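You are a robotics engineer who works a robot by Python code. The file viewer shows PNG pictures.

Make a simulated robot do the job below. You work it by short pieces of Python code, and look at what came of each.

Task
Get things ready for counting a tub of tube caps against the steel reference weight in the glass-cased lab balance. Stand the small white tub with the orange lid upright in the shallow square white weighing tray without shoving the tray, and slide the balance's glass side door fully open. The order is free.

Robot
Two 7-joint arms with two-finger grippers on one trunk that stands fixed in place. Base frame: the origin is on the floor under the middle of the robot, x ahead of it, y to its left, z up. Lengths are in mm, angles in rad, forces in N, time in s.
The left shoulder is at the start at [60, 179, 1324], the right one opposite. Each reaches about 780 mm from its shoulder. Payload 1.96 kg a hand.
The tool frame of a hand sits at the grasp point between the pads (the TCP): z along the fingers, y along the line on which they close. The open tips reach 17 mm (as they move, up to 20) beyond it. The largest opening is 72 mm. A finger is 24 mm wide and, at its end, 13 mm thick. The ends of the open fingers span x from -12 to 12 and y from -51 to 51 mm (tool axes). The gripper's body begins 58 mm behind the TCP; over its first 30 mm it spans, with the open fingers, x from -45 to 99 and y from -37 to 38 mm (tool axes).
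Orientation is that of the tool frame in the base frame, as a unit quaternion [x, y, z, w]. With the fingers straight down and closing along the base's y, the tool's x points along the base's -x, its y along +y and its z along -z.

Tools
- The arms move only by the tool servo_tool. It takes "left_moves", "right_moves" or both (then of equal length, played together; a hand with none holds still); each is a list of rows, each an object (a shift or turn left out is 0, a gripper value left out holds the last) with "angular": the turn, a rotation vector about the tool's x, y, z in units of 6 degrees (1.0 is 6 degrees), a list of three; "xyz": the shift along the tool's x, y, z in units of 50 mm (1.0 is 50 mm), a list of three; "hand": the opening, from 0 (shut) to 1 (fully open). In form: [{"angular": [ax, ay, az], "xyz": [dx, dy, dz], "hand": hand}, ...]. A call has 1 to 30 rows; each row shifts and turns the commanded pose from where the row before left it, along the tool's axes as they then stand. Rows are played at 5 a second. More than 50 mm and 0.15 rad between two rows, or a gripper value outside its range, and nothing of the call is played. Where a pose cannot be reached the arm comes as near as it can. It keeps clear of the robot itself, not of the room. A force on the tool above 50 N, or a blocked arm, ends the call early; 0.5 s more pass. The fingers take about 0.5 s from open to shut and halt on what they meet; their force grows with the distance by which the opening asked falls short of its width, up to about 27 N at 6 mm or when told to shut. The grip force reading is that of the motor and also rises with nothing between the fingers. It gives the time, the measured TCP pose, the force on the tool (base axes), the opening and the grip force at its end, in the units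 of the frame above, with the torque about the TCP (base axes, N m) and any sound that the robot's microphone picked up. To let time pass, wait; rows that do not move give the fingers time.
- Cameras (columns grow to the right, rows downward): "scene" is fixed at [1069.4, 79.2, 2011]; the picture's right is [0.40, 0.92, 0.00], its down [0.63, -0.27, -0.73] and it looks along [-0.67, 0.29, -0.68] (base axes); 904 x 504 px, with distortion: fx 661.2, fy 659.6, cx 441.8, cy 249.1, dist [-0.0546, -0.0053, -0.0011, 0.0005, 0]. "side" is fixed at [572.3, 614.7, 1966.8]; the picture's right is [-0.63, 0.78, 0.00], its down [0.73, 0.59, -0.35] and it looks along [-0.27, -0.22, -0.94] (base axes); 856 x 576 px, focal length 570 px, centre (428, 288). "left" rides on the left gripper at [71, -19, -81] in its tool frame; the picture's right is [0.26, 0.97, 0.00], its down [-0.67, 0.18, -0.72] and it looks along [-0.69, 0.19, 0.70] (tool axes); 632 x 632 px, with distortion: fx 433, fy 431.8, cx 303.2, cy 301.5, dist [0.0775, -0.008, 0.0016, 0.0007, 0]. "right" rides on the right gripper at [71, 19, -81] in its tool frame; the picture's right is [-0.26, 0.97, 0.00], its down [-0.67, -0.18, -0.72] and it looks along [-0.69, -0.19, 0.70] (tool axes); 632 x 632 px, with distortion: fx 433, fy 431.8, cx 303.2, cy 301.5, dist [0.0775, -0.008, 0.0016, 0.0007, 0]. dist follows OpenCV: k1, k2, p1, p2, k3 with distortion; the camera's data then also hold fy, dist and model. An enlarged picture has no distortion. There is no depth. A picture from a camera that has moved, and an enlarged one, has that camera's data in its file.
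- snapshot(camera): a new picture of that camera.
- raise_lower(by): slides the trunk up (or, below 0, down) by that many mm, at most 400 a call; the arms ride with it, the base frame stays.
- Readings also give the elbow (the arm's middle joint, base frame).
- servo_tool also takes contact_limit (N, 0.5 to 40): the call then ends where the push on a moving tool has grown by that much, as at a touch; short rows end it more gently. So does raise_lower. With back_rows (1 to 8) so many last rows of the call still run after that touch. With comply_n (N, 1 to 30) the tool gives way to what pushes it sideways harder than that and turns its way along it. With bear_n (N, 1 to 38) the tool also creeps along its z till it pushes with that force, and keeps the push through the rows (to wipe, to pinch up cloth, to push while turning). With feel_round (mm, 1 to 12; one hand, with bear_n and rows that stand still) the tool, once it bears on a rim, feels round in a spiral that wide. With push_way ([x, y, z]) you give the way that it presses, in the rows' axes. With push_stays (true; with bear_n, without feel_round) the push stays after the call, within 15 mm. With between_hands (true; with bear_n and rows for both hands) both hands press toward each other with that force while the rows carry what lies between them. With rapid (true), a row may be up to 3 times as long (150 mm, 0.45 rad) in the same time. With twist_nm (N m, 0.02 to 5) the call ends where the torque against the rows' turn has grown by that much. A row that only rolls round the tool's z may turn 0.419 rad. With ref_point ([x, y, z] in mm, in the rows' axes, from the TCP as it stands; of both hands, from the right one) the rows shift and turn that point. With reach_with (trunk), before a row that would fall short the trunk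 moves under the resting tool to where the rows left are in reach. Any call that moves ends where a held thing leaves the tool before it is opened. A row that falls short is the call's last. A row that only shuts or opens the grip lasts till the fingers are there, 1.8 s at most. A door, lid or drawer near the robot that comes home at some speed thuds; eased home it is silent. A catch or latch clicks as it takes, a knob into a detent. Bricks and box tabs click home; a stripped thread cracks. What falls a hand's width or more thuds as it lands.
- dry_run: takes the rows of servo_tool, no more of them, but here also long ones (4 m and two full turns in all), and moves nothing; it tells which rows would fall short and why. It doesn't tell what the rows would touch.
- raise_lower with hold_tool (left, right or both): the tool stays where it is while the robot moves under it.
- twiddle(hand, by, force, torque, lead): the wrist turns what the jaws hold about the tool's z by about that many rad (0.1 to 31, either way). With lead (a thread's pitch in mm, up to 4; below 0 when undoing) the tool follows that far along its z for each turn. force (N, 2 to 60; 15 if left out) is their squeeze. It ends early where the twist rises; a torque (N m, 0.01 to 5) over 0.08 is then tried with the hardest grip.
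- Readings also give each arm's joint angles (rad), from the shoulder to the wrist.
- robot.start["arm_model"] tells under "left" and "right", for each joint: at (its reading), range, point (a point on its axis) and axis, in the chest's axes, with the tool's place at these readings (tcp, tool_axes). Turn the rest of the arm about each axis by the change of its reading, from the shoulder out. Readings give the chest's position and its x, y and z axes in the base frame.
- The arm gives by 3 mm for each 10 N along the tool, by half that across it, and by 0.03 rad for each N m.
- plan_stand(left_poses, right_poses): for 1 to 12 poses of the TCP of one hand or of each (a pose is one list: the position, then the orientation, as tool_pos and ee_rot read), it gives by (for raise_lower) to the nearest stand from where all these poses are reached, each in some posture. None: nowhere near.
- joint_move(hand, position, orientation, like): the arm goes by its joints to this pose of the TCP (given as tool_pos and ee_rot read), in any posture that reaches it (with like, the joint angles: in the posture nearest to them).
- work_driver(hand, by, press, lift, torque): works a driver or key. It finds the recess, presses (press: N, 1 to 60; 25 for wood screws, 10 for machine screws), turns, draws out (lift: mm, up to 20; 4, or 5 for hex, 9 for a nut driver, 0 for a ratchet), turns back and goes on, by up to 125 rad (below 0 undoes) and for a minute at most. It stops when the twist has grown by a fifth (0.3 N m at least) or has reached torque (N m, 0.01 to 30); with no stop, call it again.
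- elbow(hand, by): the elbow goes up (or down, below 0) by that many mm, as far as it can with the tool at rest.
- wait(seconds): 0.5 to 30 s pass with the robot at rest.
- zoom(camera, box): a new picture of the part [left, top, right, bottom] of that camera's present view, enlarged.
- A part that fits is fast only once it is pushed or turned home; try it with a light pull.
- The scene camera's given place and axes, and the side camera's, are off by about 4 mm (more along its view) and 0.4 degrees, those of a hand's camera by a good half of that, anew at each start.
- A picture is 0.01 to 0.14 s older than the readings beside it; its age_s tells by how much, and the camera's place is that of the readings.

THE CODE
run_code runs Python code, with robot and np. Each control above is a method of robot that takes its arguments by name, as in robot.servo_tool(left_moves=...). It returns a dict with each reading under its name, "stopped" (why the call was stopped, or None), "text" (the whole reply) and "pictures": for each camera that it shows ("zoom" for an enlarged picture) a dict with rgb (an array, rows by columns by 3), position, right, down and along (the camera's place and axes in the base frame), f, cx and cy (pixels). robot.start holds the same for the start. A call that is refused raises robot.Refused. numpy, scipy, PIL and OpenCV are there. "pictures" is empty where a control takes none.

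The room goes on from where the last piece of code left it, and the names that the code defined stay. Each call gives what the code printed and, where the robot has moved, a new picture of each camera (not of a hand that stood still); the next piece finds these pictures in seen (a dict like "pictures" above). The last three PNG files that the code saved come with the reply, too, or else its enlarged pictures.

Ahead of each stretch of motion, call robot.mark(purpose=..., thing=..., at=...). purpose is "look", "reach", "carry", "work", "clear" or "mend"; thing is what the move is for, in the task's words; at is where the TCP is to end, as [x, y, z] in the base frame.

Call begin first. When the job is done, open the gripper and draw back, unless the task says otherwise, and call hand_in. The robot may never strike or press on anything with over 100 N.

Request:
begin()

```text
The code runs in /workdir/runs/start0.
clock: 0.0
left_tool_pos: [292.0, 401.2, 1252.5]
left_ee_rot: [0.0, 1.0, 0.001, 0.0]
left_ft_force: [0.7, -0.2, 0.1]
left_torque: [0.01, -0.01, 0.02]
left_opening: 72.3
left_grip_force: 0.2
left_joint angles: [0.703, 0.035, -0.059, 2.147, 0.002, 0.96, -0.764]
left_elbow: [93.0, 206.8, 1592.0]
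right_tool_pos: [275.7, 39.8, 1242.2]
right_ee_rot: [0.0, 1.0, -0.001, 0.0]
right_ft_force: [0.4, 0.2, -0.7]
right_torque: [0.02, 0.01, -0.02]
right_opening: 71.8
right_grip_force: 0.1
right_joint angles: [-0.731, 0.003, 0.061, 2.215, -0.002, 0.923, 0.794]
right_elbow: [83.9, -154.7, 1591.1]
trunk travel left (down, up): [-869.0, 121.0]
chest position: [0.9, 1.2, 1322.5]
chest axes: [[1.0, 0.0, -0.0007], [0.0, 1.0, -0.001], [0.0007, 0.001, 1.0]]
at 0 s; pictures: scene, right, left, side
```

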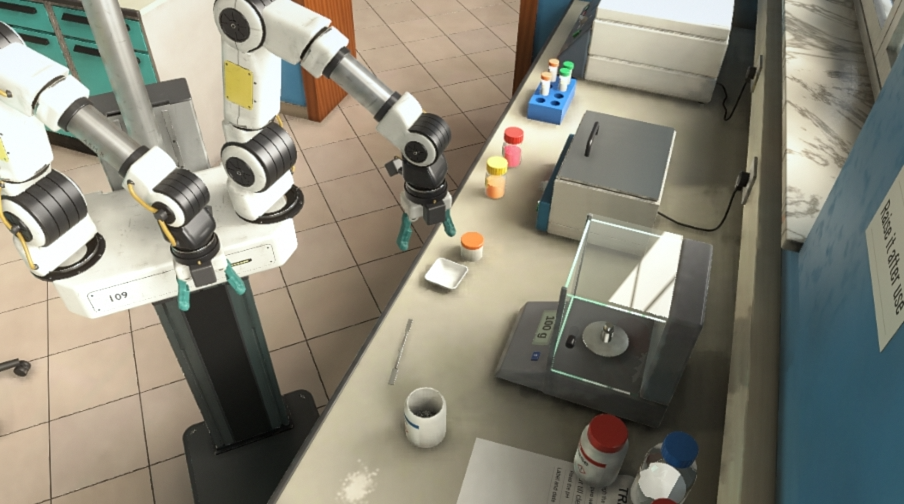

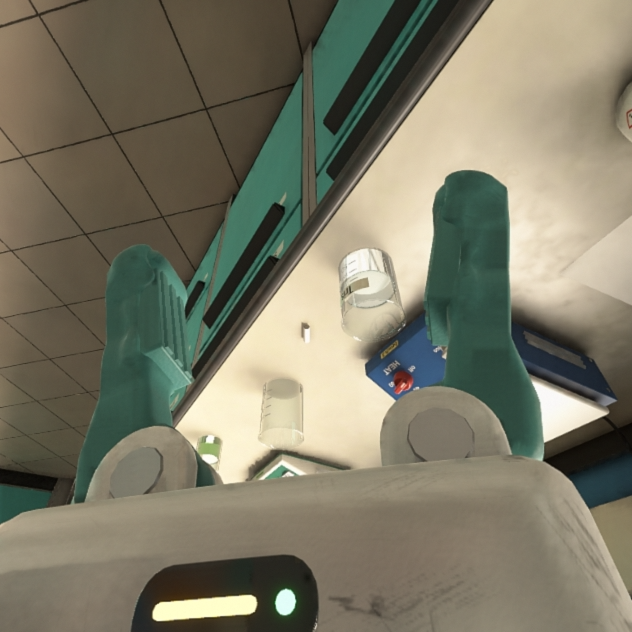

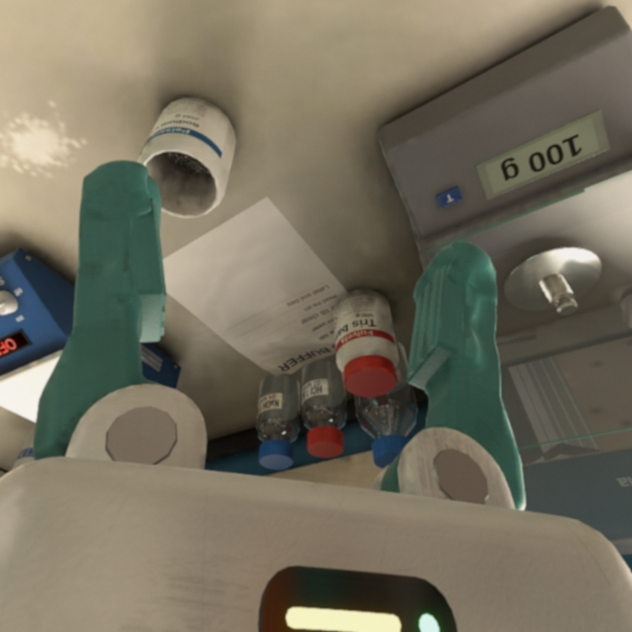

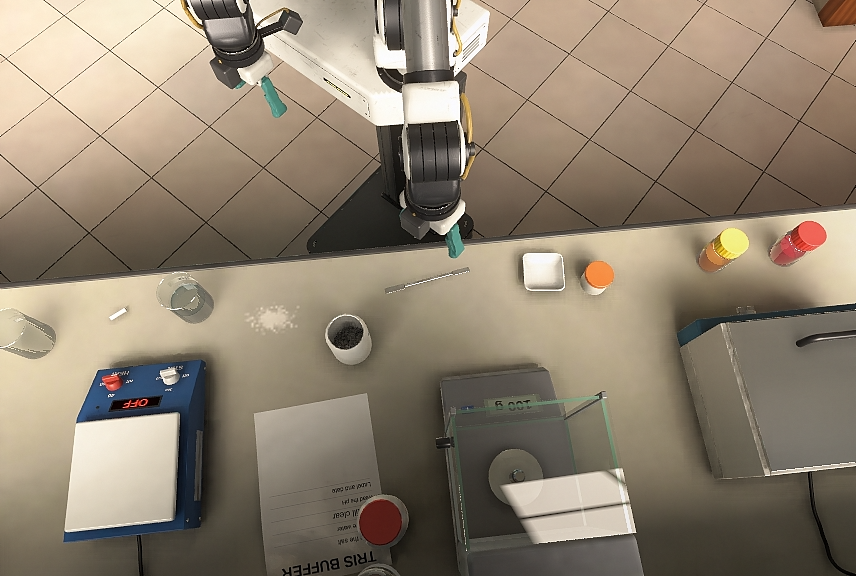

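```python
from PIL import Image
import cv2
def save(p,name): Image.fromarray(p['rgb']).save(name)
S=robot.start
print(S.keys())
for k,p in S['pictures'].items():
    print(k,{a:b for a,b in p.items() if a!='rgb'})
print(S['arm_model'])
z1=robot.zoom(camera='scene',box=[480,190,740,440])['pictures']['zoom'];save(z1,'a.png')
z2=robot.zoom(camera='side',box=[410,346,660,576])['pictures']['zoom'];save(z2,'b.png')
z3=robot.zoom(camera='scene',box=[410,215,510,305])['pictures']['zoom'];save(z3,'c.png')
print({a:b for a,b in z1.items() if a!='rgb'},z1['rgb'].shape)
```

```text
dict_keys(['stopped', 'text', 'clock', 'left_tool_pos', 'left_ee_rot', 'left_ft_force', 'left_torque', 'left_opening', 'left_grip_force', 'left_joint angles', 'left_elbow', 'right_tool_pos', 'right_ee_rot', 'right_ft_force', 'right_torque', 'right_opening', 'right_grip_force', 'right_joint angles', 'right_elbow', 'trunk travel left (down, up)', 'chest position', 'chest axes', 'pictures', 'arm_model'])
scene {'position': array([1069.4,   79.2, 2011. ]), 'right': array([0.401 , 0.9161, 0.    ]), 'down': array([ 0.6251, -0.2736, -0.731 ]), 'along': array([-0.6697,  0.2931, -0.6824]), 'f': 661.2, 'cx': 441.8, 'cy': 249.1, 'fy': 659.6, 'dist': array([-0.0546, -0.0053, -0.0011,  0.0005,  0.    ]), 'model': 'radial', 'age_s': 0.108}
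right {'position': array([ 204.4,   60.3, 1323.7]), 'right': array([ 0.2632,  0.9648, -0.002 ]), 'down': array([ 0.6742, -0.1825,  0.7156]), 'along': array([ 0.6901, -0.1897, -0.6984]), 'f': 433.0, 'cx': 303.2, 'cy': 301.5, 'fy': 431.8, 'dist': array([ 0.0775, -0.008 ,  0.0016,  0.0007,  0.    ]), 'model': 'radial', 'age_s': 0.104}
left {'position': array([ 220.1,  382.1, 1333.6]), 'right': array([-2.615e-01,  9.652e-01,  1.000e-04]), 'down': array([0.6744, 0.1827, 0.7154]), 'along': array([ 0.6904,  0.1871, -0.6988]), 'f': 433.0, 'cx': 303.2, 'cy': 301.5, 'fy': 431.8, 'dist': array([ 0.0775, -0.008 ,  0.0016,  0.0007,  0.    ]), 'model': 'radial', 'age_s': 0.123}
side {'position': array([ 572.3,  614.7, 1966.8]), 'right': array([-0.6297,  0.7769,  0.    ]), 'down': array([ 0.7288,  0.5907, -0.3464]), 'along': array([-0.2691, -0.2181, -0.9381]), 'f': 569.5, 'cx': 428.0, 'cy': 288.0, 'age_s': 0.1}
{'left': {'at': [0.70407, 0.03438, -0.05917, 2.14606, 0.00227, 0.96011, -0.76445], 'range': [[-2.25147, 2.25147], [-0.31416, 2.70526], [-2.56563, 2.56563], [0.03491, 2.56563], [-2.86234, 2.86234], [-2.00713, 0.95993], [-3.00197, 3.00197]], 'point': [[59.2, 177.3, -99.4], [59.1, 177.2, 0.6], [61.2, 178.9, 81.5], [91.0, 206.8, 269.2], [164.6, 277.3, 240.3], [290.7, 398.3, 118.6], [290.8, 398.4, 48.6]], 'axis': [[-0.0007, -0.001, 1.0], [-0.6473, 0.7622, 0.0004], [-0.0256, -0.0213, -0.9994], [-0.6912, 0.7227, 0.0023], [-0.592, -0.5681, 0.5716], [-0.6921, 0.7218, 0.0004], [-0.0013, -0.0018, 1.0]], 'slides': [False, False, False, False, False, False, False], 'tcp': [290.9, 398.6, -69.4], 'tool_axes': [[-1.0, 0.0001, -0.0013], [0.0, 1.0, 0.0018], [0.0013, 0.0018, -1.0]]}, 'right': {'at': [-0.73182, 0.00419, 0.06161, 2.21465, -0.00087, 0.92276, 0.7943], 'range': [[-2.25147, 2.25147], [-0.31416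, 2.70526], [-2.56563, 2.56563], [0.03491, 2.56563], [-2.86234, 2.86234], [-2.00713, 0.95993], [-3.00197, 3.00197]], 'point': [[59.2, -179.8, -99.8], [59.1, -179.9, 0.2], [59.3, -179.8, 81.2], [84.0, -154.8, 270.1], [154.7, -83.0, 237.3], [273.8, 38.2, 109.0], [273.9, 38.2, 39.0]], 'axis': [[0.0007, 0.001, -1.0], [-0.6682, 0.744, 0.0003], [0.0025, 0.0018, 1.0], [-0.7127, 0.7014, 0.0005], [0.5595, 0.5689, -0.6027], [-0.7131, 0.701, -0.0002], [0.0009, 0.0007, -1.0]], 'slides': [False, False, False, False, False, False, False], 'tcp': [274.0, 38.3, -79.0], 'tool_axes': [[-1.0, 0.0004, -0.0009], [0.0003, 1.0, 0.0007], [0.0009, 0.0007, -1.0]]}}
{'position': array([1069.4,   79.2, 2011. ]), 'right': array([0.401 , 0.9161, 0.    ]), 'down': array([ 0.6251, -0.2736, -0.731 ]), 'along': array([-0.6697,  0.2931, -0.6824]), 'f': 1315.6, 'cx': 112.3, 'cy': 118.8, 'age_s': 0.108} (506, 904, 3)
at 0 s; pictures: a.png, b.png, c.png
```

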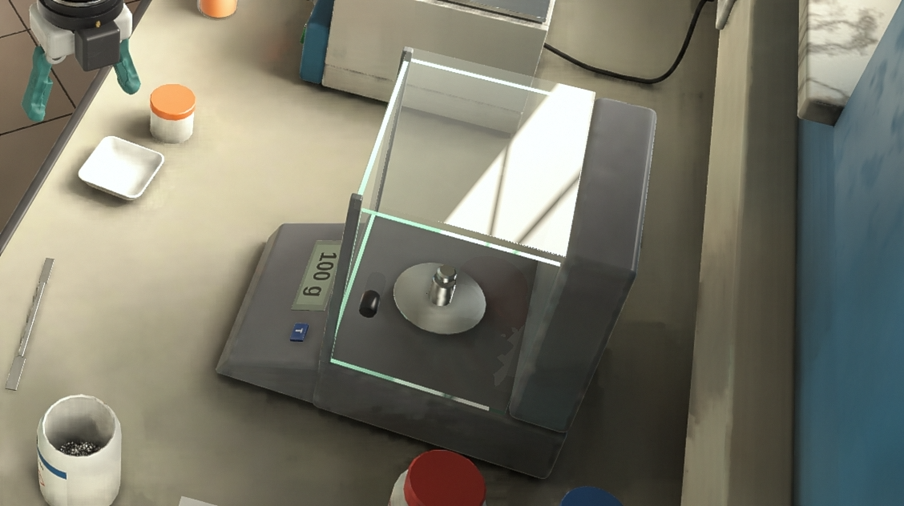

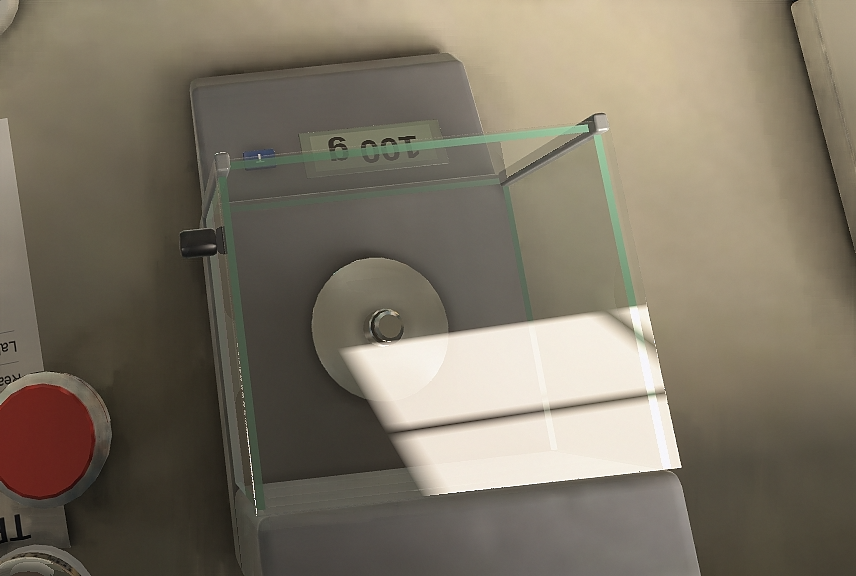

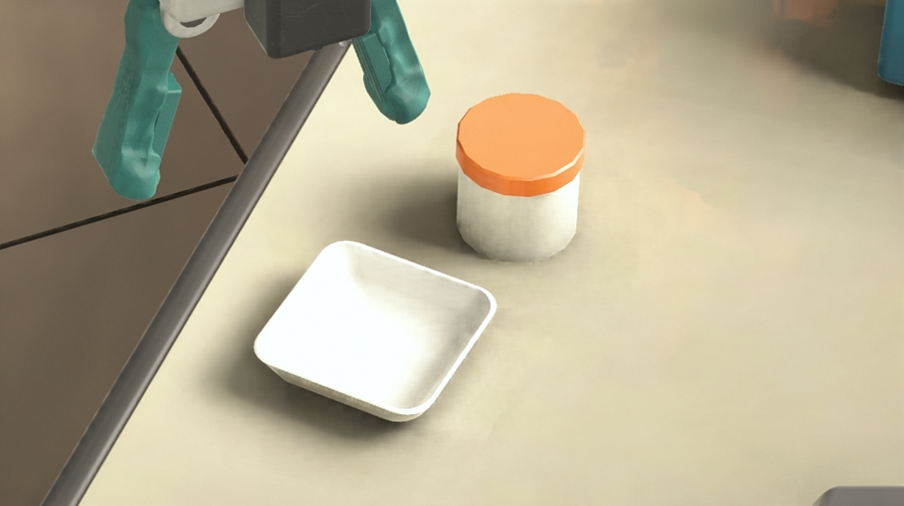

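```python
def ray(p,u,v):
    fx=p['f'];fy=p.get('fy',fx)
    if 'dist' in p:
        K=np.array([[fx,0,p['cx']],[0,fy,p['cy']],[0,0,1]])
        x,y=cv2.undistortPoints(np.array([[[u,v]]],float),K,np.array(p['dist']))[0,0]
    else:
        x=(u-p['cx'])/fx;y=(v-p['cy'])/fy
    d=np.array(p['along'])+x*np.array(p['right'])+y*np.array(p['down'])
    return np.array(p['position'],float),d/np.linalg.norm(d)
def tri(*obs):
    A=np.zeros((3,3));b=np.zeros(3);rs=[ray(*o) for o in obs]
    for o,d in rs:
        M=np.eye(3)-np.outer(d,d);A+=M;b+=M@o
    X=np.linalg.solve(A,b)
    return X.round(1),[round(float(np.linalg.norm(np.cross(X-o,d))),1) for o,d in rs]
def atz(p,u,v,z):
    o,d=ray(p,u,v);return (o+d*(z-o[2])/d[2]).round(1)
def proj(p,X):
    r=np.array(X,float)-p['position'];z=r@p['along'];x=r@p['right']/z;y=r@p['down']/z
    if 'dist' in p:
        k1,k2,p1,p2,k3=p['dist'];r2=x*x+y*y;s=1+k1*r2+k2*r2*r2
        x,y=x*s+2*p1*x*y+p2*(r2+2*x*x),y*s+p1*(r2+2*y*y)+2*p2*x*y
    return np.array([p['cx']+p['f']*x,p['cy']+p.get('fy',p['f'])*y])
def Z(cam,box,name=None):
    p=robot.zoom(camera=cam,box=box)['pictures']['zoom']
    if name: save(p,name)
    return p
z4=Z('side',[510,230,630,310],'a.png')
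z5=Z('side',[420,400,510,460],'b.png')
z6=Z('scene',[530,315,630,385],'c.png')
```

```text
at 0 s; pictures: a.png, b.png, c.png
```

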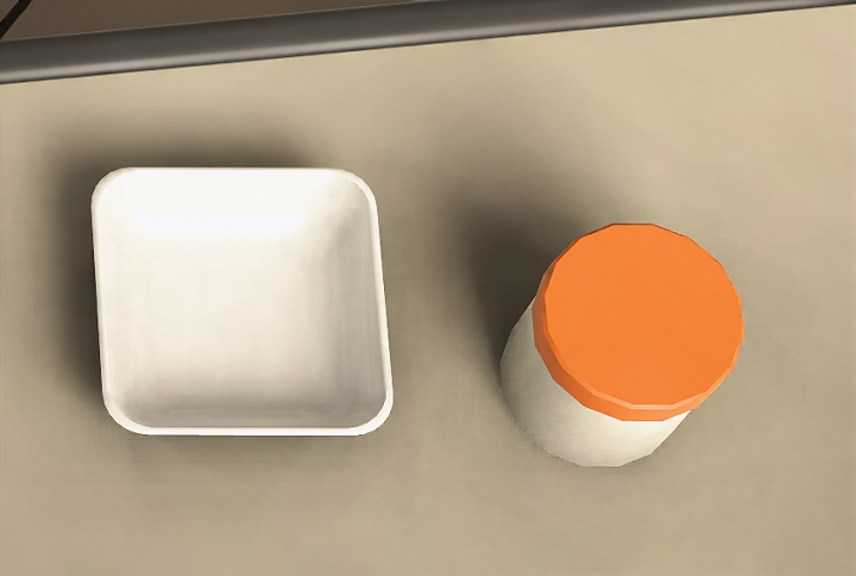

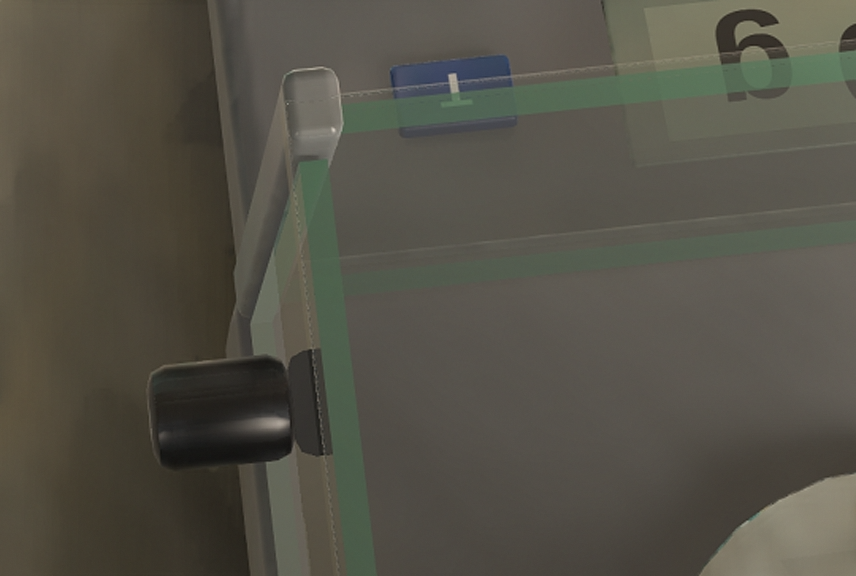

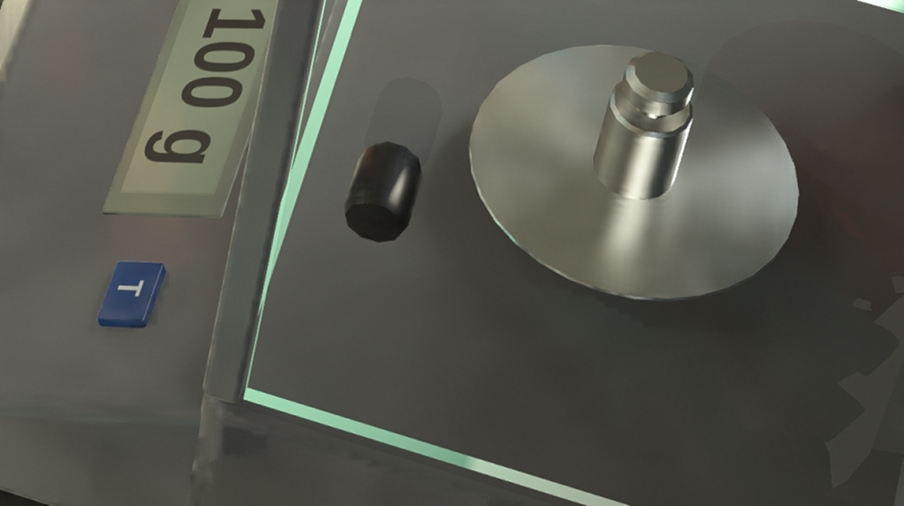

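```python
print('lid top',tri((z3,521,136),(z4,641,315)))
print('T key',tri((z6,132,291),(z5,454,94)))
print('weight top',tri((z6,660,73),(z2,388,326)))
print('knob end',tri((z6,373,216),(z5,152,420)))
print('knob base',tri((z6,392,168),(z5,292,406)))
print('post near top',tri((z1,355,197),(z2,222,159)))
print('post far top',tri((z1,408,50),(z2,599,120)))
print('glass top near rear',tri((z1,560,264),(z2,260,513)))
print('glass top far rear',tri((z1,595,92),(z2,681,467)))
print('door front bottom',tri((z6,246,394),(z5,262,318)))
# tray corners: scene z3: (343,241)top, (495,302) right,(410,416) bottom,(255,349) left
for n,a,b in [('A',(341,243),(367,178)),('B',(494,301),(384,425)),('C',(411,415),(113,425)),('D',(256,350),(102,179))]:
    print(n,tri((z3,*a),(z4,*b)))
print('base front near',tri((z1,217,371),(z2,190,82)))
print('red lid',tri((S['pictures']['scene'],608,433),(S['pictures']['side'],380,521)))
L=S['pictures']['left']
print('T key 3',tri((z6,132,291),(z5,454,94),(L,449,197)))
print('spatula',tri((S['pictures']['scene'],410,320),(S['pictures']['side'],469,270)), tri((S['pictures']['scene'],392,384),(S['pictures']['side'],386,291)))
z7=Z('left',[380,130,632,480],'a.png')
z8=Z('scene',[560,380,740,504],'b.png')
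z9=Z('side',[330,470,490,576],'c.png')
```

```text
lid top (array([ 51.5, 610.9, 967.3]), [8.7, 8.7])
T key (array([413.3, 573.3, 975.7]), [6.5, 6.5])
weight top (array([ 456.7,  698.5, 1056.2]), [5.6, 5.6])
knob end (array([ 503.2,  573.1, 1112. ]), [5.8, 5.8])
knob base (array([ 487.8,  588.5, 1105.5]), [5.3, 5.3])
post near top (array([ 464.5,  568.2, 1219.6]), [5.0, 5.0])
post far top (array([ 326.3,  708.4, 1224.8]), [4.8, 4.8])
glass top near rear (array([ 584.8,  686.6, 1209.3]), [4.8, 4.8])
glass top far rear (array([ 442.3,  829.4, 1225.5]), [4.2, 4.2])
door front bottom (array([469.2, 572.3, 999.5]), [5.6, 5.6])
A (array([ 48. , 529.7, 933.6]), [8.1, 8.1])
B (array([105.3, 574.2, 933.8]), [8.8, 8.8])
C (array([151.2, 516.6, 933.9]), [9.4, 9.4])
D (array([ 95.2, 472.5, 936.5]), [9.0, 9.0])
base front near (array([392.8, 496.9, 926.8]), [7.3, 7.3])
red lid (array([ 640.4,  575.7, 1033.2]), [4.1, 4.1])
T key 3 (array([409. , 575.8, 967.5]), [6.3, 8.0, 3.3])
spatula (array([179.9, 401.8, 910.5]), [9.7, 9.7]) (array([321.7, 304.3, 913. ]), [6.9, 6.9])
at 0 s; pictures: a.png, b.png, c.png
```

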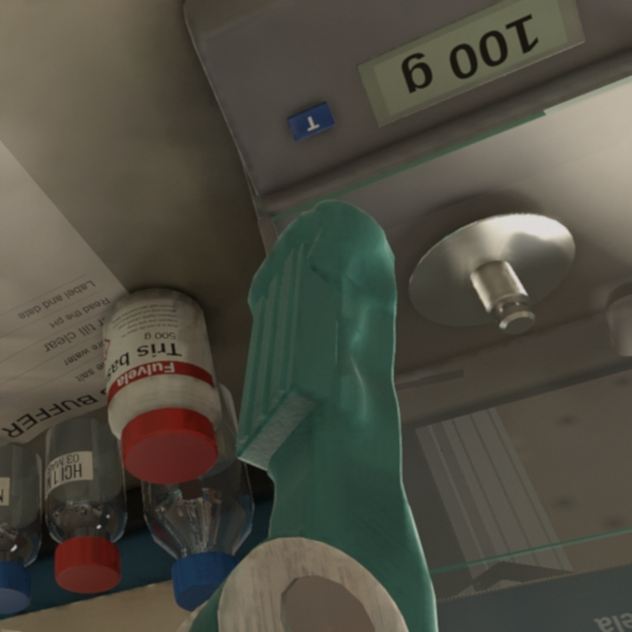

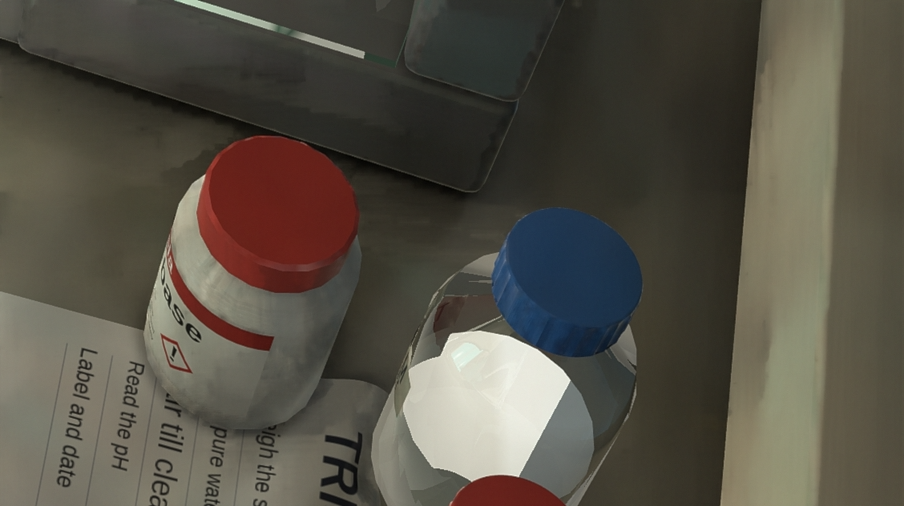

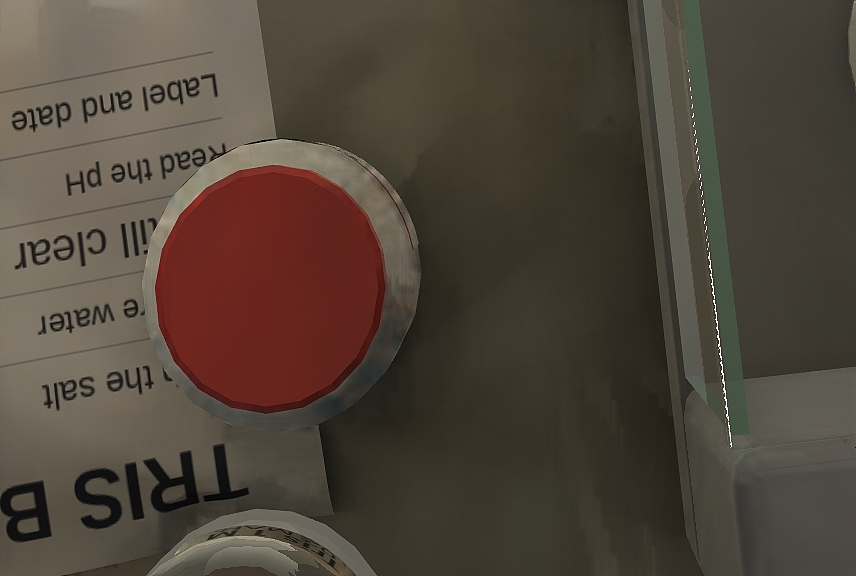

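```python
g1=Z('scene',[375,160,485,260],'a.png')
g2=Z('scene',[155,225,265,320],'b.png')
g3=Z('side',[195,10,325,125],'c.png')
```

```text
at 0 s; pictures: a.png, b.png, c.png
```

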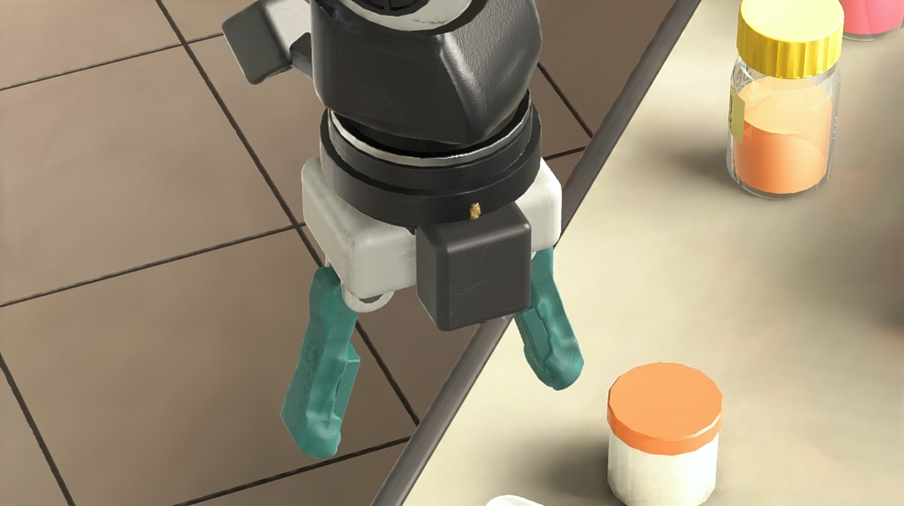

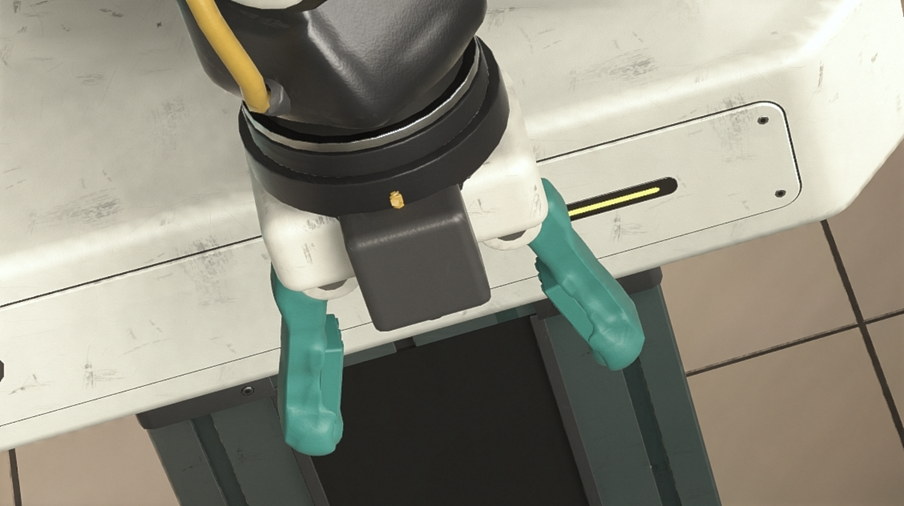

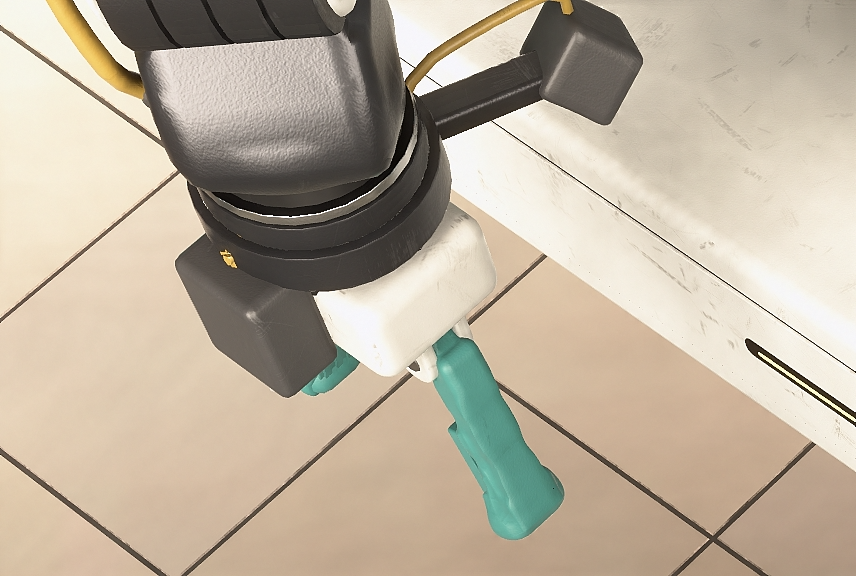

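```python
g4=Z('left',[140,150,420,330],'a.png')
g5=Z('scene',[390,360,550,460],'b.png')
g6=Z('side',[240,300,460,440],'c.png')
```

```text
at 0 s; pictures: a.png, b.png, c.png
```

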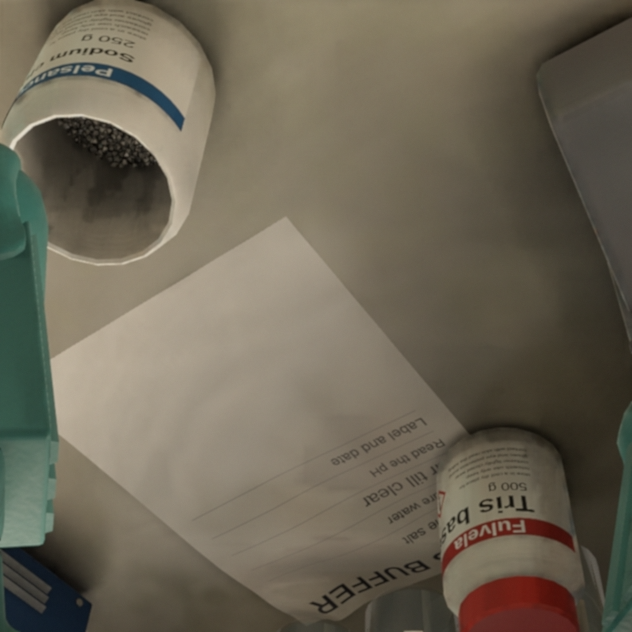

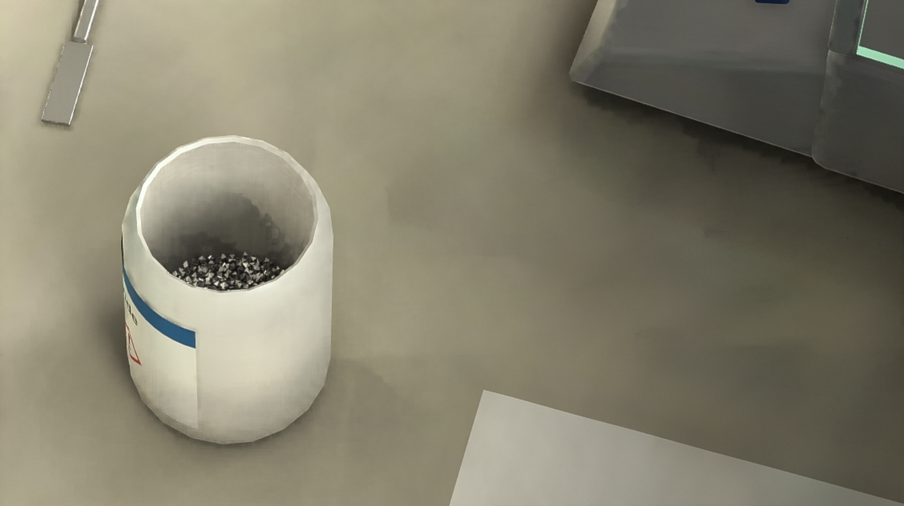

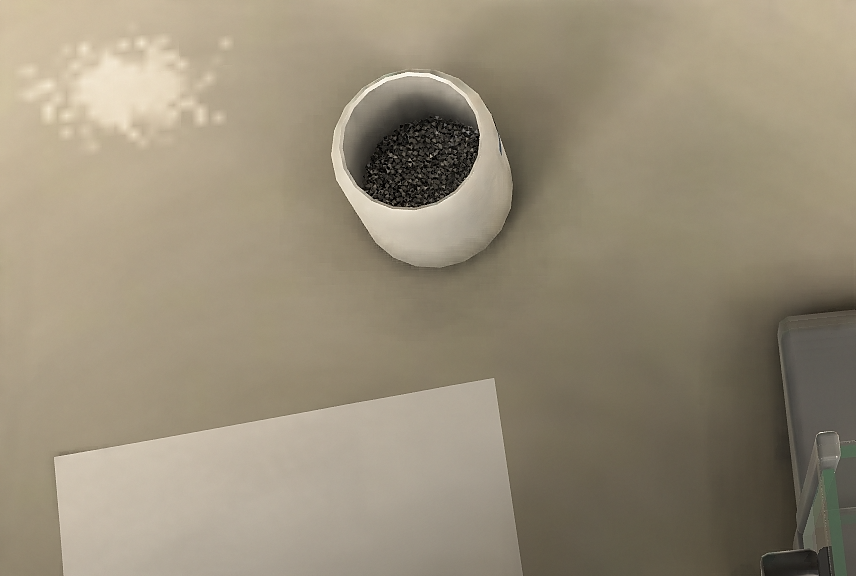

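```python
g7=Z('right',[280,240,460,420],'a.png')
g8=Z('side',[60,270,260,420],'b.png')
g9=Z('side',[385,185,505,270],'c.png')
```

```text
at 0 s; pictures: a.png, b.png, c.png
```

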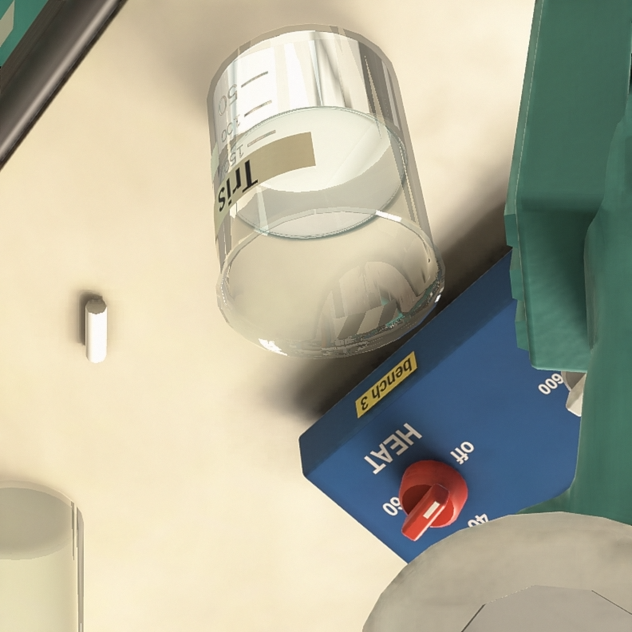

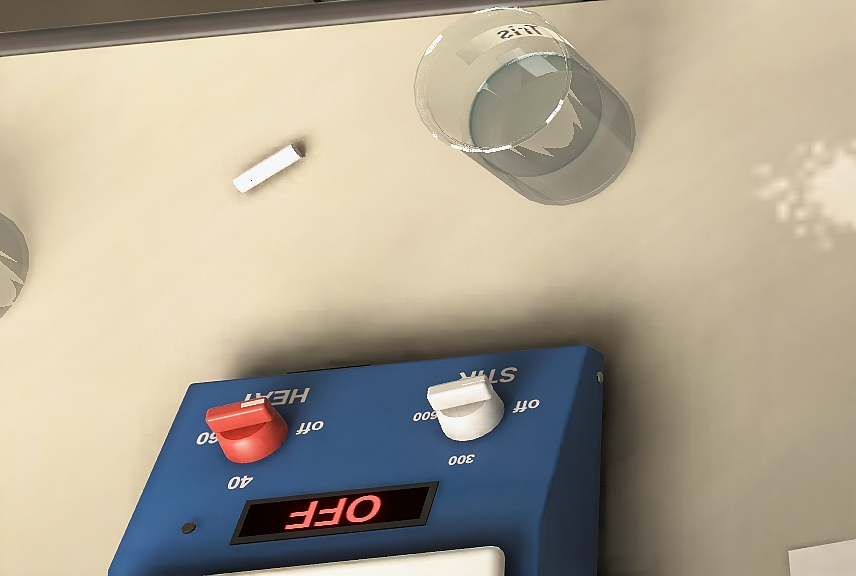

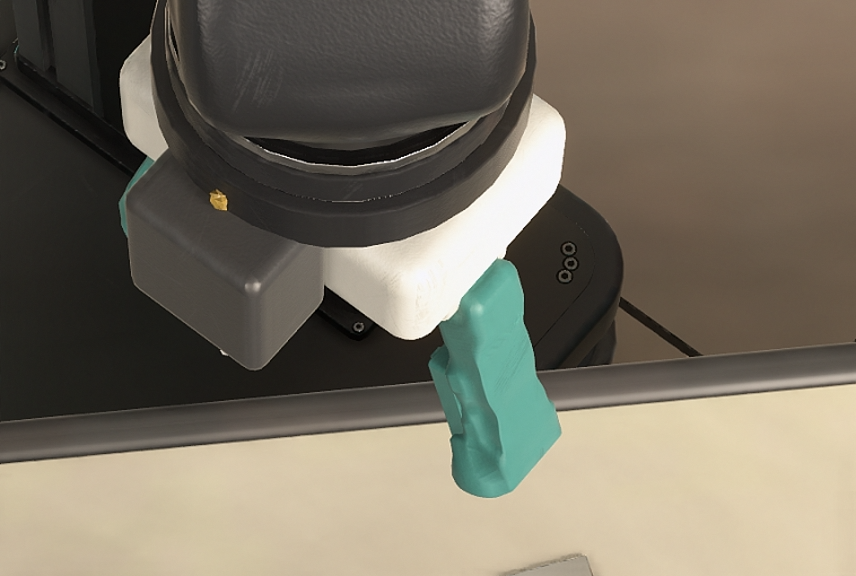

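```python
from scipy.spatial.transform import Rotation as Rot
from scipy.optimize import least_squares
for p in (z1,z3,z6,z8,g1,g2,g5,S['pictures']['scene']): p['cam']='scene'
for p in (z2,z4,z5,z9,g3,g6,g8,g9,S['pictures']['side']): p['cam']='side'
for p in (z7,g4,S['pictures']['left']): p['cam']='left'
for p in (g7,S['pictures']['right']): p['cam']='right'
CAMS=['scene','side','left','right']
corr={c:np.zeros(6) for c in CAMS}
def fix(p,c=None):
    c=corr[p['cam']] if c is None else c
    R=np.stack([p['right'],p['down'],p['along']],1)
    R2=R@Rot.from_rotvec(c[3:]).as_matrix()
    q={k:v for k,v in p.items()}
    q['position']=np.array(p['position'])+R@c[:3];q['right'],q['down'],q['along']=R2.T
    return q
F={
'lid':[(z3,521,136),(z4,641,315)],
'T':[(z6,131,290),(z5,454,93),(z7,312,121)],
'w':[(z6,660,73),(z2,388,326),(z7,517,322)],
'post':[(z1,355,197),(z2,222,158)],
'post2':[(z1,408,50),(z2,599,120)],
'paper':[(g4,286,216),(g5,484,390),(g6,494,378)],
'jar':[(g4,92,190),(g5,228,214),(g6,411,140)],
'red':[(z8,283,202),(z9,268,289),(z7,169,455)],
'bar':[(g7,96,330),(g8,268,168)],
'mark':[(g7,431,509),(g8,253,403)],
'off':[(g7,462,453),(g8,310,427)],
'hc':[(g7,300,438),(g8,190,385)],
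}
def pose(r,h='left'): return np.array(r[h+'_tool_pos'],float),Rot.from_quat(r[h+'_ee_rot']).as_matrix()
G=[(g1,475,210,pose(S)),(g9,219,200,pose(S)),(g2,397,199,pose(S,'right')),(g3,228,259,pose(S,'right'))]
TIP=[(g1,(319+563)/2,(445+375)/2,pose(S)),(g2,(314+620)/2,(440+355)/2,pose(S,'right'))]
def BA(verbose=True):
    names=list(F)
    x0=np.concatenate([np.zeros(24),[-40,0,-100]]+[tri(*F[n])[0] for n in names])
    def res(x):
        r=[];cc={c:x[6*i:6*i+6] for i,c in enumerate(CAMS)}
        for c in CAMS:
            s=1 if c in('scene','side') else .55
            r+=list(cc[c][:3]/(np.array([3,3,5])*s))+list(cc[c][3:]/(np.radians(.35)*s))
        def e(p,u,v,X,mm):
            q=fix(p,cc[p['cam']]);d=(X-q['position'])@q['along']
            return list((proj(q,X)-[u,v])*d/q['f']/mm)
        for i,n in enumerate(names):
            X=x[27+3*i:30+3*i]
            for p,u,v in F[n]: r+=e(p,u,v,X,.7)
        for p,u,v,(t,R) in G: r+=e(p,u,v,t+R@x[24:27],.8)
        for p,u,v,(t,R) in TIP: r+=e(p,u,v,t+R@[0,0,13],2)
        r.append(x[25]/1)
        return np.array(r)
    s=least_squares(res,x0,x_scale='jac')
    for i,c in enumerate(CAMS): corr[c]=s.x[6*i:6*i+6]
    if verbose:
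        for c in CAMS: print(c,corr[c][:3].round(1),np.degrees(corr[c][3:]).round(2))
        print('screw',s.x[24:27].round(1),'cost',s.cost, 'max',np.abs(s.fun[24:]).max())
        for i,n in enumerate(names): print(n,s.x[27+3*i:30+3*i].round(1))
    return s
s=BA()
def T(*obs): return tri(*[(fix(p),u,v) for p,u,v in obs])
print('knob end',T((z6,373,216),(z5,152,420)))
print('knob base',T((z6,392,168),(z5,292,406)))
print('glass top near rear',T((z1,560,264),(z2,260,513)))
print('door front bottom',T((z6,246,394),(z5,262,318)))
for n,a,b in [('A',(341,243),(367,178)),('B',(494,301),(384,425)),('C',(411,415),(113,425)),('D',(256,350),(102,179))]:
    print(n,T((z3,*a),(z4,*b)))
print('spatula',T((S['pictures']['scene'],410,320),(S['pictures']['side'],469,270)), T((S['pictures']['scene'],392,384),(S['pictures']['side'],386,291)))
print('blue',T((z8,570,268),(z7,205,595)))
```

```text
scene [0.9 1.9 8.5] [-0.14  0.39 -0.23]
side [ 0.2  0.1 -3.8] [ 0.24  0.43 -0.19]
left [ 0.2  1.2 -2.9] [-0.16  0.14 -0.14]
right [ 1.2 -1.1 -1.6] [-0.09 -0.01 -0.07]
screw [-34.6  -0.5 -99.5] cost 59.772212097368616 max 4.965471054783676
lid [ 39.9 620.9 952.6]
T [408.1 581.6 964.9]
w [ 451.4  708.3 1043.6]
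post [ 460.9  574.5 1211.5]
post2 [ 319.4  717.7 1213.6]
paper [493.2 414.4 902.3]
jar [442.4 332.3 996.9]
red [ 638.2  583.9 1030.2]
bar [683.  -63.7 907. ]
mark [755.3  59.9 971.2]
off [750.1  76.9 949.6]
hc [777.9   3.2 914.1]
knob end (array([ 499.7,  580.2, 1102.9]), [0.6, 0.6])
knob base (array([ 484. ,  595.9, 1096.1]), [0.1, 0.1])
glass top near rear (array([ 582.2,  694.3, 1200.7]), [1.0, 1.0])
door front bottom (array([464.8, 580.3, 988.6]), [0.3, 0.3])
A (array([ 37.4, 538.6, 919.8]), [0.9, 0.9])
B (array([ 94.9, 583.7, 919.3]), [0.2, 0.2])
C (array([142.2, 525.1, 920.5]), [1.1, 1.1])
D (array([ 86.1, 480.4, 923.8]), [0.2, 0.2])
spatula (array([172.5, 409.1, 898.7]), [1.2, 1.2]) (array([316.7, 310.8, 903.4]), [1.0, 1.0])
blue (array([ 731. ,  643.6, 1081.9]), [1.4, 1.4])
at 0 s; pictures: none, as the robot has not moved
```

```python
i=24
for n in F:
    k=2*len(F[n]);print(n,s.fun[i:i+k].round(1));i+=k
print(s.fun[i:].round(1))
f4=fix(z4);f3=fix(z3)
print('lid dia side',np.linalg.norm(atz(f4,540,303,950)-atz(f4,744,325,950)),'scene',np.linalg.norm(atz(f3,456,140,950)-atz(f3,586,140,950)))
print('body dia',np.linalg.norm(atz(f3,457,215,905)-atz(f3,578,215,905)), (atz(f3,457,215,903)+atz(f3,578,215,903))/2)
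print('tray',[atz(f4,u,v,920) for u,v in [(235,167),(385,300),(248,436),(97,300)]])
f5=fix(z5);f2=fix(z2)
print('knob',[atz(f5,u,v,1100) for u,v in [(150,420),(292,406),(220,359),(228,466)]])
print('door top edge',[atz(f2,u,v,1205) for u,v in [(219,172),(257,513)]])
print('door bottom',[atz(fix(z1),u,v,988) for u,v in [(331,361),(489,409),(508,415),(566,433)]])
print('door bottom z8',[atz(fix(z8),u,v,988) for u,v in [(185,0),(364,56),(396,65),(407,70),(517,100)]])
h1=Z('scene',[545,280,725,430],'a.png')
h2=Z('side',[420,480,560,576],'b.png')
h3=Z('left',[400,220,560,420],'c.png')
```

```text
lid [-0.1 -0.   0.   0.1]
T [ 0.5 -0.3  0.1 -0.1 -0.5 -0.2]
w [ 0.2  0.4  0.3 -0.5 -0.   0.2]
post [-0.3 -0.1  0.   0.3]
post2 [-0.7 -0.3  0.   0.7]
paper [-0.  -0.3  0.4 -0.2 -0.4  0. ]
jar [-0.4  0.2 -0.2  0.1  0.6  0.3]
red [-0.6  0.7 -0.2 -0.3  1.1  0.5]
bar [ 1.3 -1.3 -1.5 -0.9]
mark [ 1.4 -1.5 -1.7 -0.9]
off [ 1.8 -1.9 -2.2 -1. ]
hc [-4.3  4.5  5.   2.7]
[ 0.3 -0.4  0.2 -0.5  0.4  0.7 -0.1  0.1 -0.6 -0.4  0.9 -0.4 -0.5]
lid dia side 55.17553805809238 scene 54.83356636222012
body dia 52.14182582150339 [ 36.6  622.95 903.  ]
tray [array([ 57.6, 507.1, 920. ]), array([ 64.3, 563. , 920. ]), array([121.9, 556.5, 920. ]), array([115.4, 500.5, 920. ])]
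knob [array([ 500.1,  580.2, 1100. ]), array([ 484.5,  596.1, 1100. ]), array([ 486. ,  582.9, 1100. ]), array([ 497.8,  594. , 1100. ])]
door top edge [array([ 466.5,  577.3, 1205. ]), array([ 583.9,  693.4, 1205. ])]
door bottom [array([465.1, 580.4, 988. ]), array([569.4, 685.8, 988. ]), array([581.7, 697.9, 988. ]), array([618.4, 734.4, 988. ])]
door bottom z8 [array([509.8, 625.6, 988. ]), array([569.8, 685. , 988. ]), array([579.9, 695.7, 988. ]), array([584.2, 698.8, 988. ]), array([617.8, 735.4, 988. ])]
at 0 s; pictures: a.png, b.png, c.png
```

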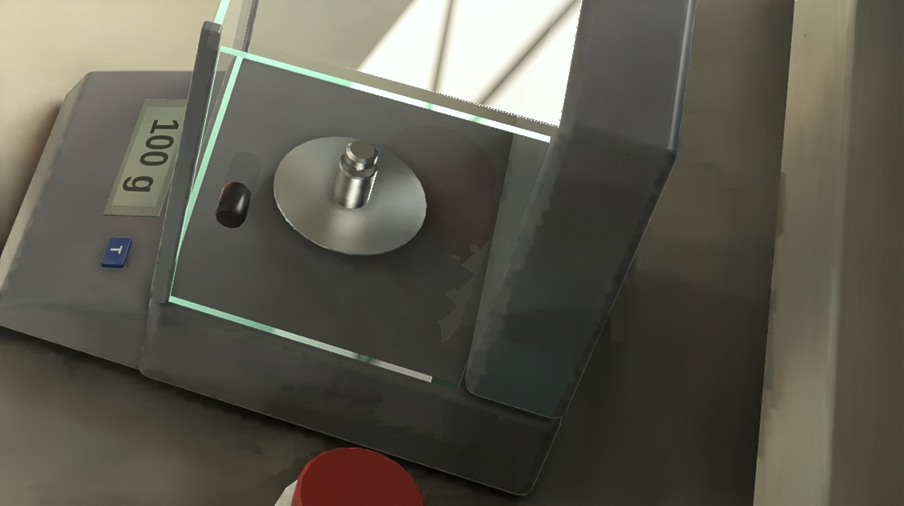

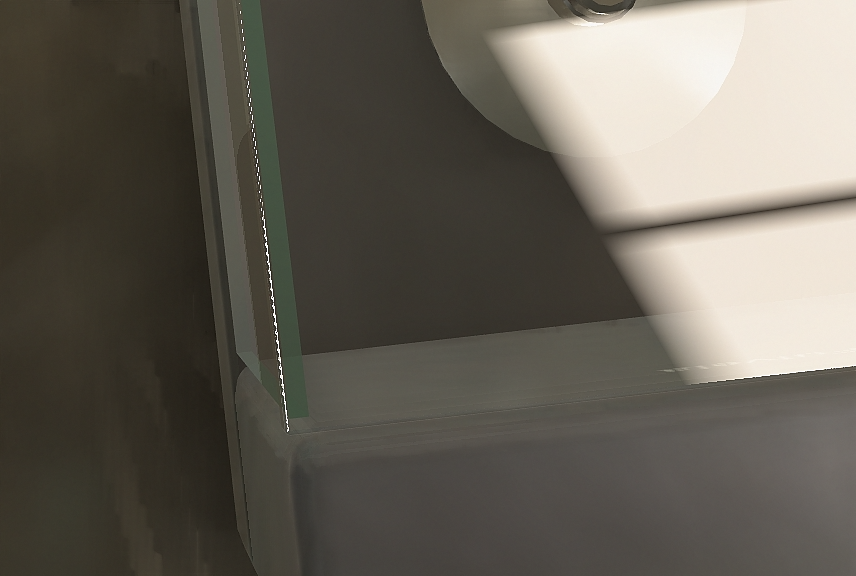

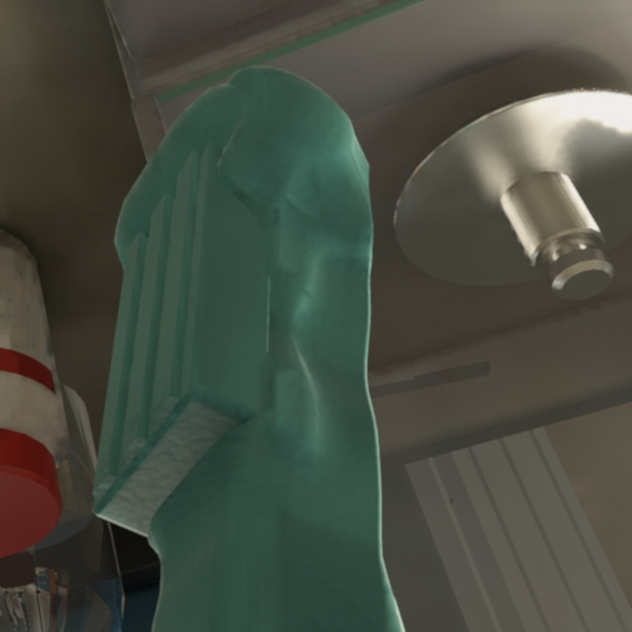

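```python
F.pop('hc');s=BA()
h3['cam']='left'
t,R=pose(S)
def toolx(p,u,v,x,t,R):
    o,d=ray(fix(p),u,v);o=R.T@(o-t);d=R.T@d
    return (o+d*(x-o[0])/d[0]).round(1)
for xx in (7,9,11):
    print(xx,'pad rear near',toolx(h3,190,395,xx,t,R),'far',toolx(h3,95,513,-xx,t,R),'pad front near',toolx(h3,212,148,xx,t,R),'far',toolx(h3,130,237,-xx,t,R))
print('tip',toolx(h3,250,68,5,t,R),toolx(h3,117,240,-12,t,R),toolx(h3,220,165,12,t,R),toolx(h3,170,130,-5,t,R))
print('pivot',toolx(L,461,475,15,t,R),toolx(L,141,435,15,t,R))
def Rz(z,x):
    z=np.array(z,float);z/=np.linalg.norm(z);x=np.array(x,float);x-=z*(x@z);x/=np.linalg.norm(x)
    return np.stack([x,np.cross(z,x),z],1)
def Q(R): return list(Rot.from_matrix(R).as_quat())
b=np.array([1,1,0])/2**.5;n=np.array([1,-1,0])/2**.5;up=np.array([0,0,1.])
K0=np.array([484.5,596,1100.])
def Rdoor(a,pitch):
    a,pitch=np.radians([a,pitch])
    z=np.cos(pitch)*(np.cos(a)*b-np.sin(a)*n)-np.sin(pitch)*up
    return Rz(z,np.cos(a)*n+np.sin(a)*b)
for a,pt in [(30,10),(35,10),(40,10),(45,10),(45,5),(50,5)]:
    for tr in (100,125,150):
        Rr=Rdoor(a,pt);p=K0+13*n-8*Rr[:,2]
        r=robot.plan_stand(left_poses=[list(p)+Q(Rr),list(p+tr*b)+Q(Rr)])
        print(a,pt,tr,r['text'][:150].replace('\n',' | '))
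```

```text
scene [0.2 1.3 8.7] [-0.18  0.43 -0.21]
side [ 1.7 -0.4 -3.3] [ 0.19  0.33 -0.11]
left [ 0.1  1.3 -2.7] [-0.17  0.12 -0.13]
right [ 0.7 -0.8 -0.5] [ 0.11  0.1  -0.09]
screw [-34.   -0.4 -99. ] cost 10.886568926500985 max 1.0413428142159058
lid [ 41.  620.9 952.7]
T [408.6 581.5 964.9]
w [ 451.9  708.1 1043.6]
post [ 460.9  574.5 1211.1]
post2 [ 319.6  717.9 1213.2]
paper [493.6 414.2 902.4]
jar [442.6 332.2 997. ]
red [ 638.5  583.6 1030.3]
bar [683.  -64.  905.6]
mark [755.4  59.7 969.8]
off [750.1  76.7 948.1]
7 pad rear near [  7.   29.9 -23. ] far [ -7.   28.9 -24. ] pad front near [ 7.  38.8  6.1] far [-7.  38.4  8.6]
9 pad rear near [  9.   28.4 -24.8] far [ -9.   30.1 -22.5] pad front near [ 9.  37.   3.4] far [-9.  39.8 11. ]
11 pad rear near [ 11.   26.9 -26.7] far [-11.   31.3 -21. ] pad front near [11.  35.3  0.7] far [-11.   41.2  13.3]
tip [ 5.  48.1 23. ] [-12.   40.4  13.6] [12.  34.6 -2.7] [-5.  44.9 24. ]
pivot [ 15.   21.5 -55.9] [ 15.  -25.6 -56. ]
30 10 100 by: -200.0
30 10 125 by: None
30 10 150 by: None
35 10 100 by: -200.0
35 10 125 by: None
35 10 150 by: None
40 10 100 by: None
40 10 125 by: None
40 10 150 by: None
45 10 100 by: None
45 10 125 by: None
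45 10 150 by: None
45 5 100 by: None
45 5 125 by: None
45 5 150 by: None
50 5 100 by: None
50 5 125 by: None
50 5 150 by: None
at 0 s; pictures: scene, side
```

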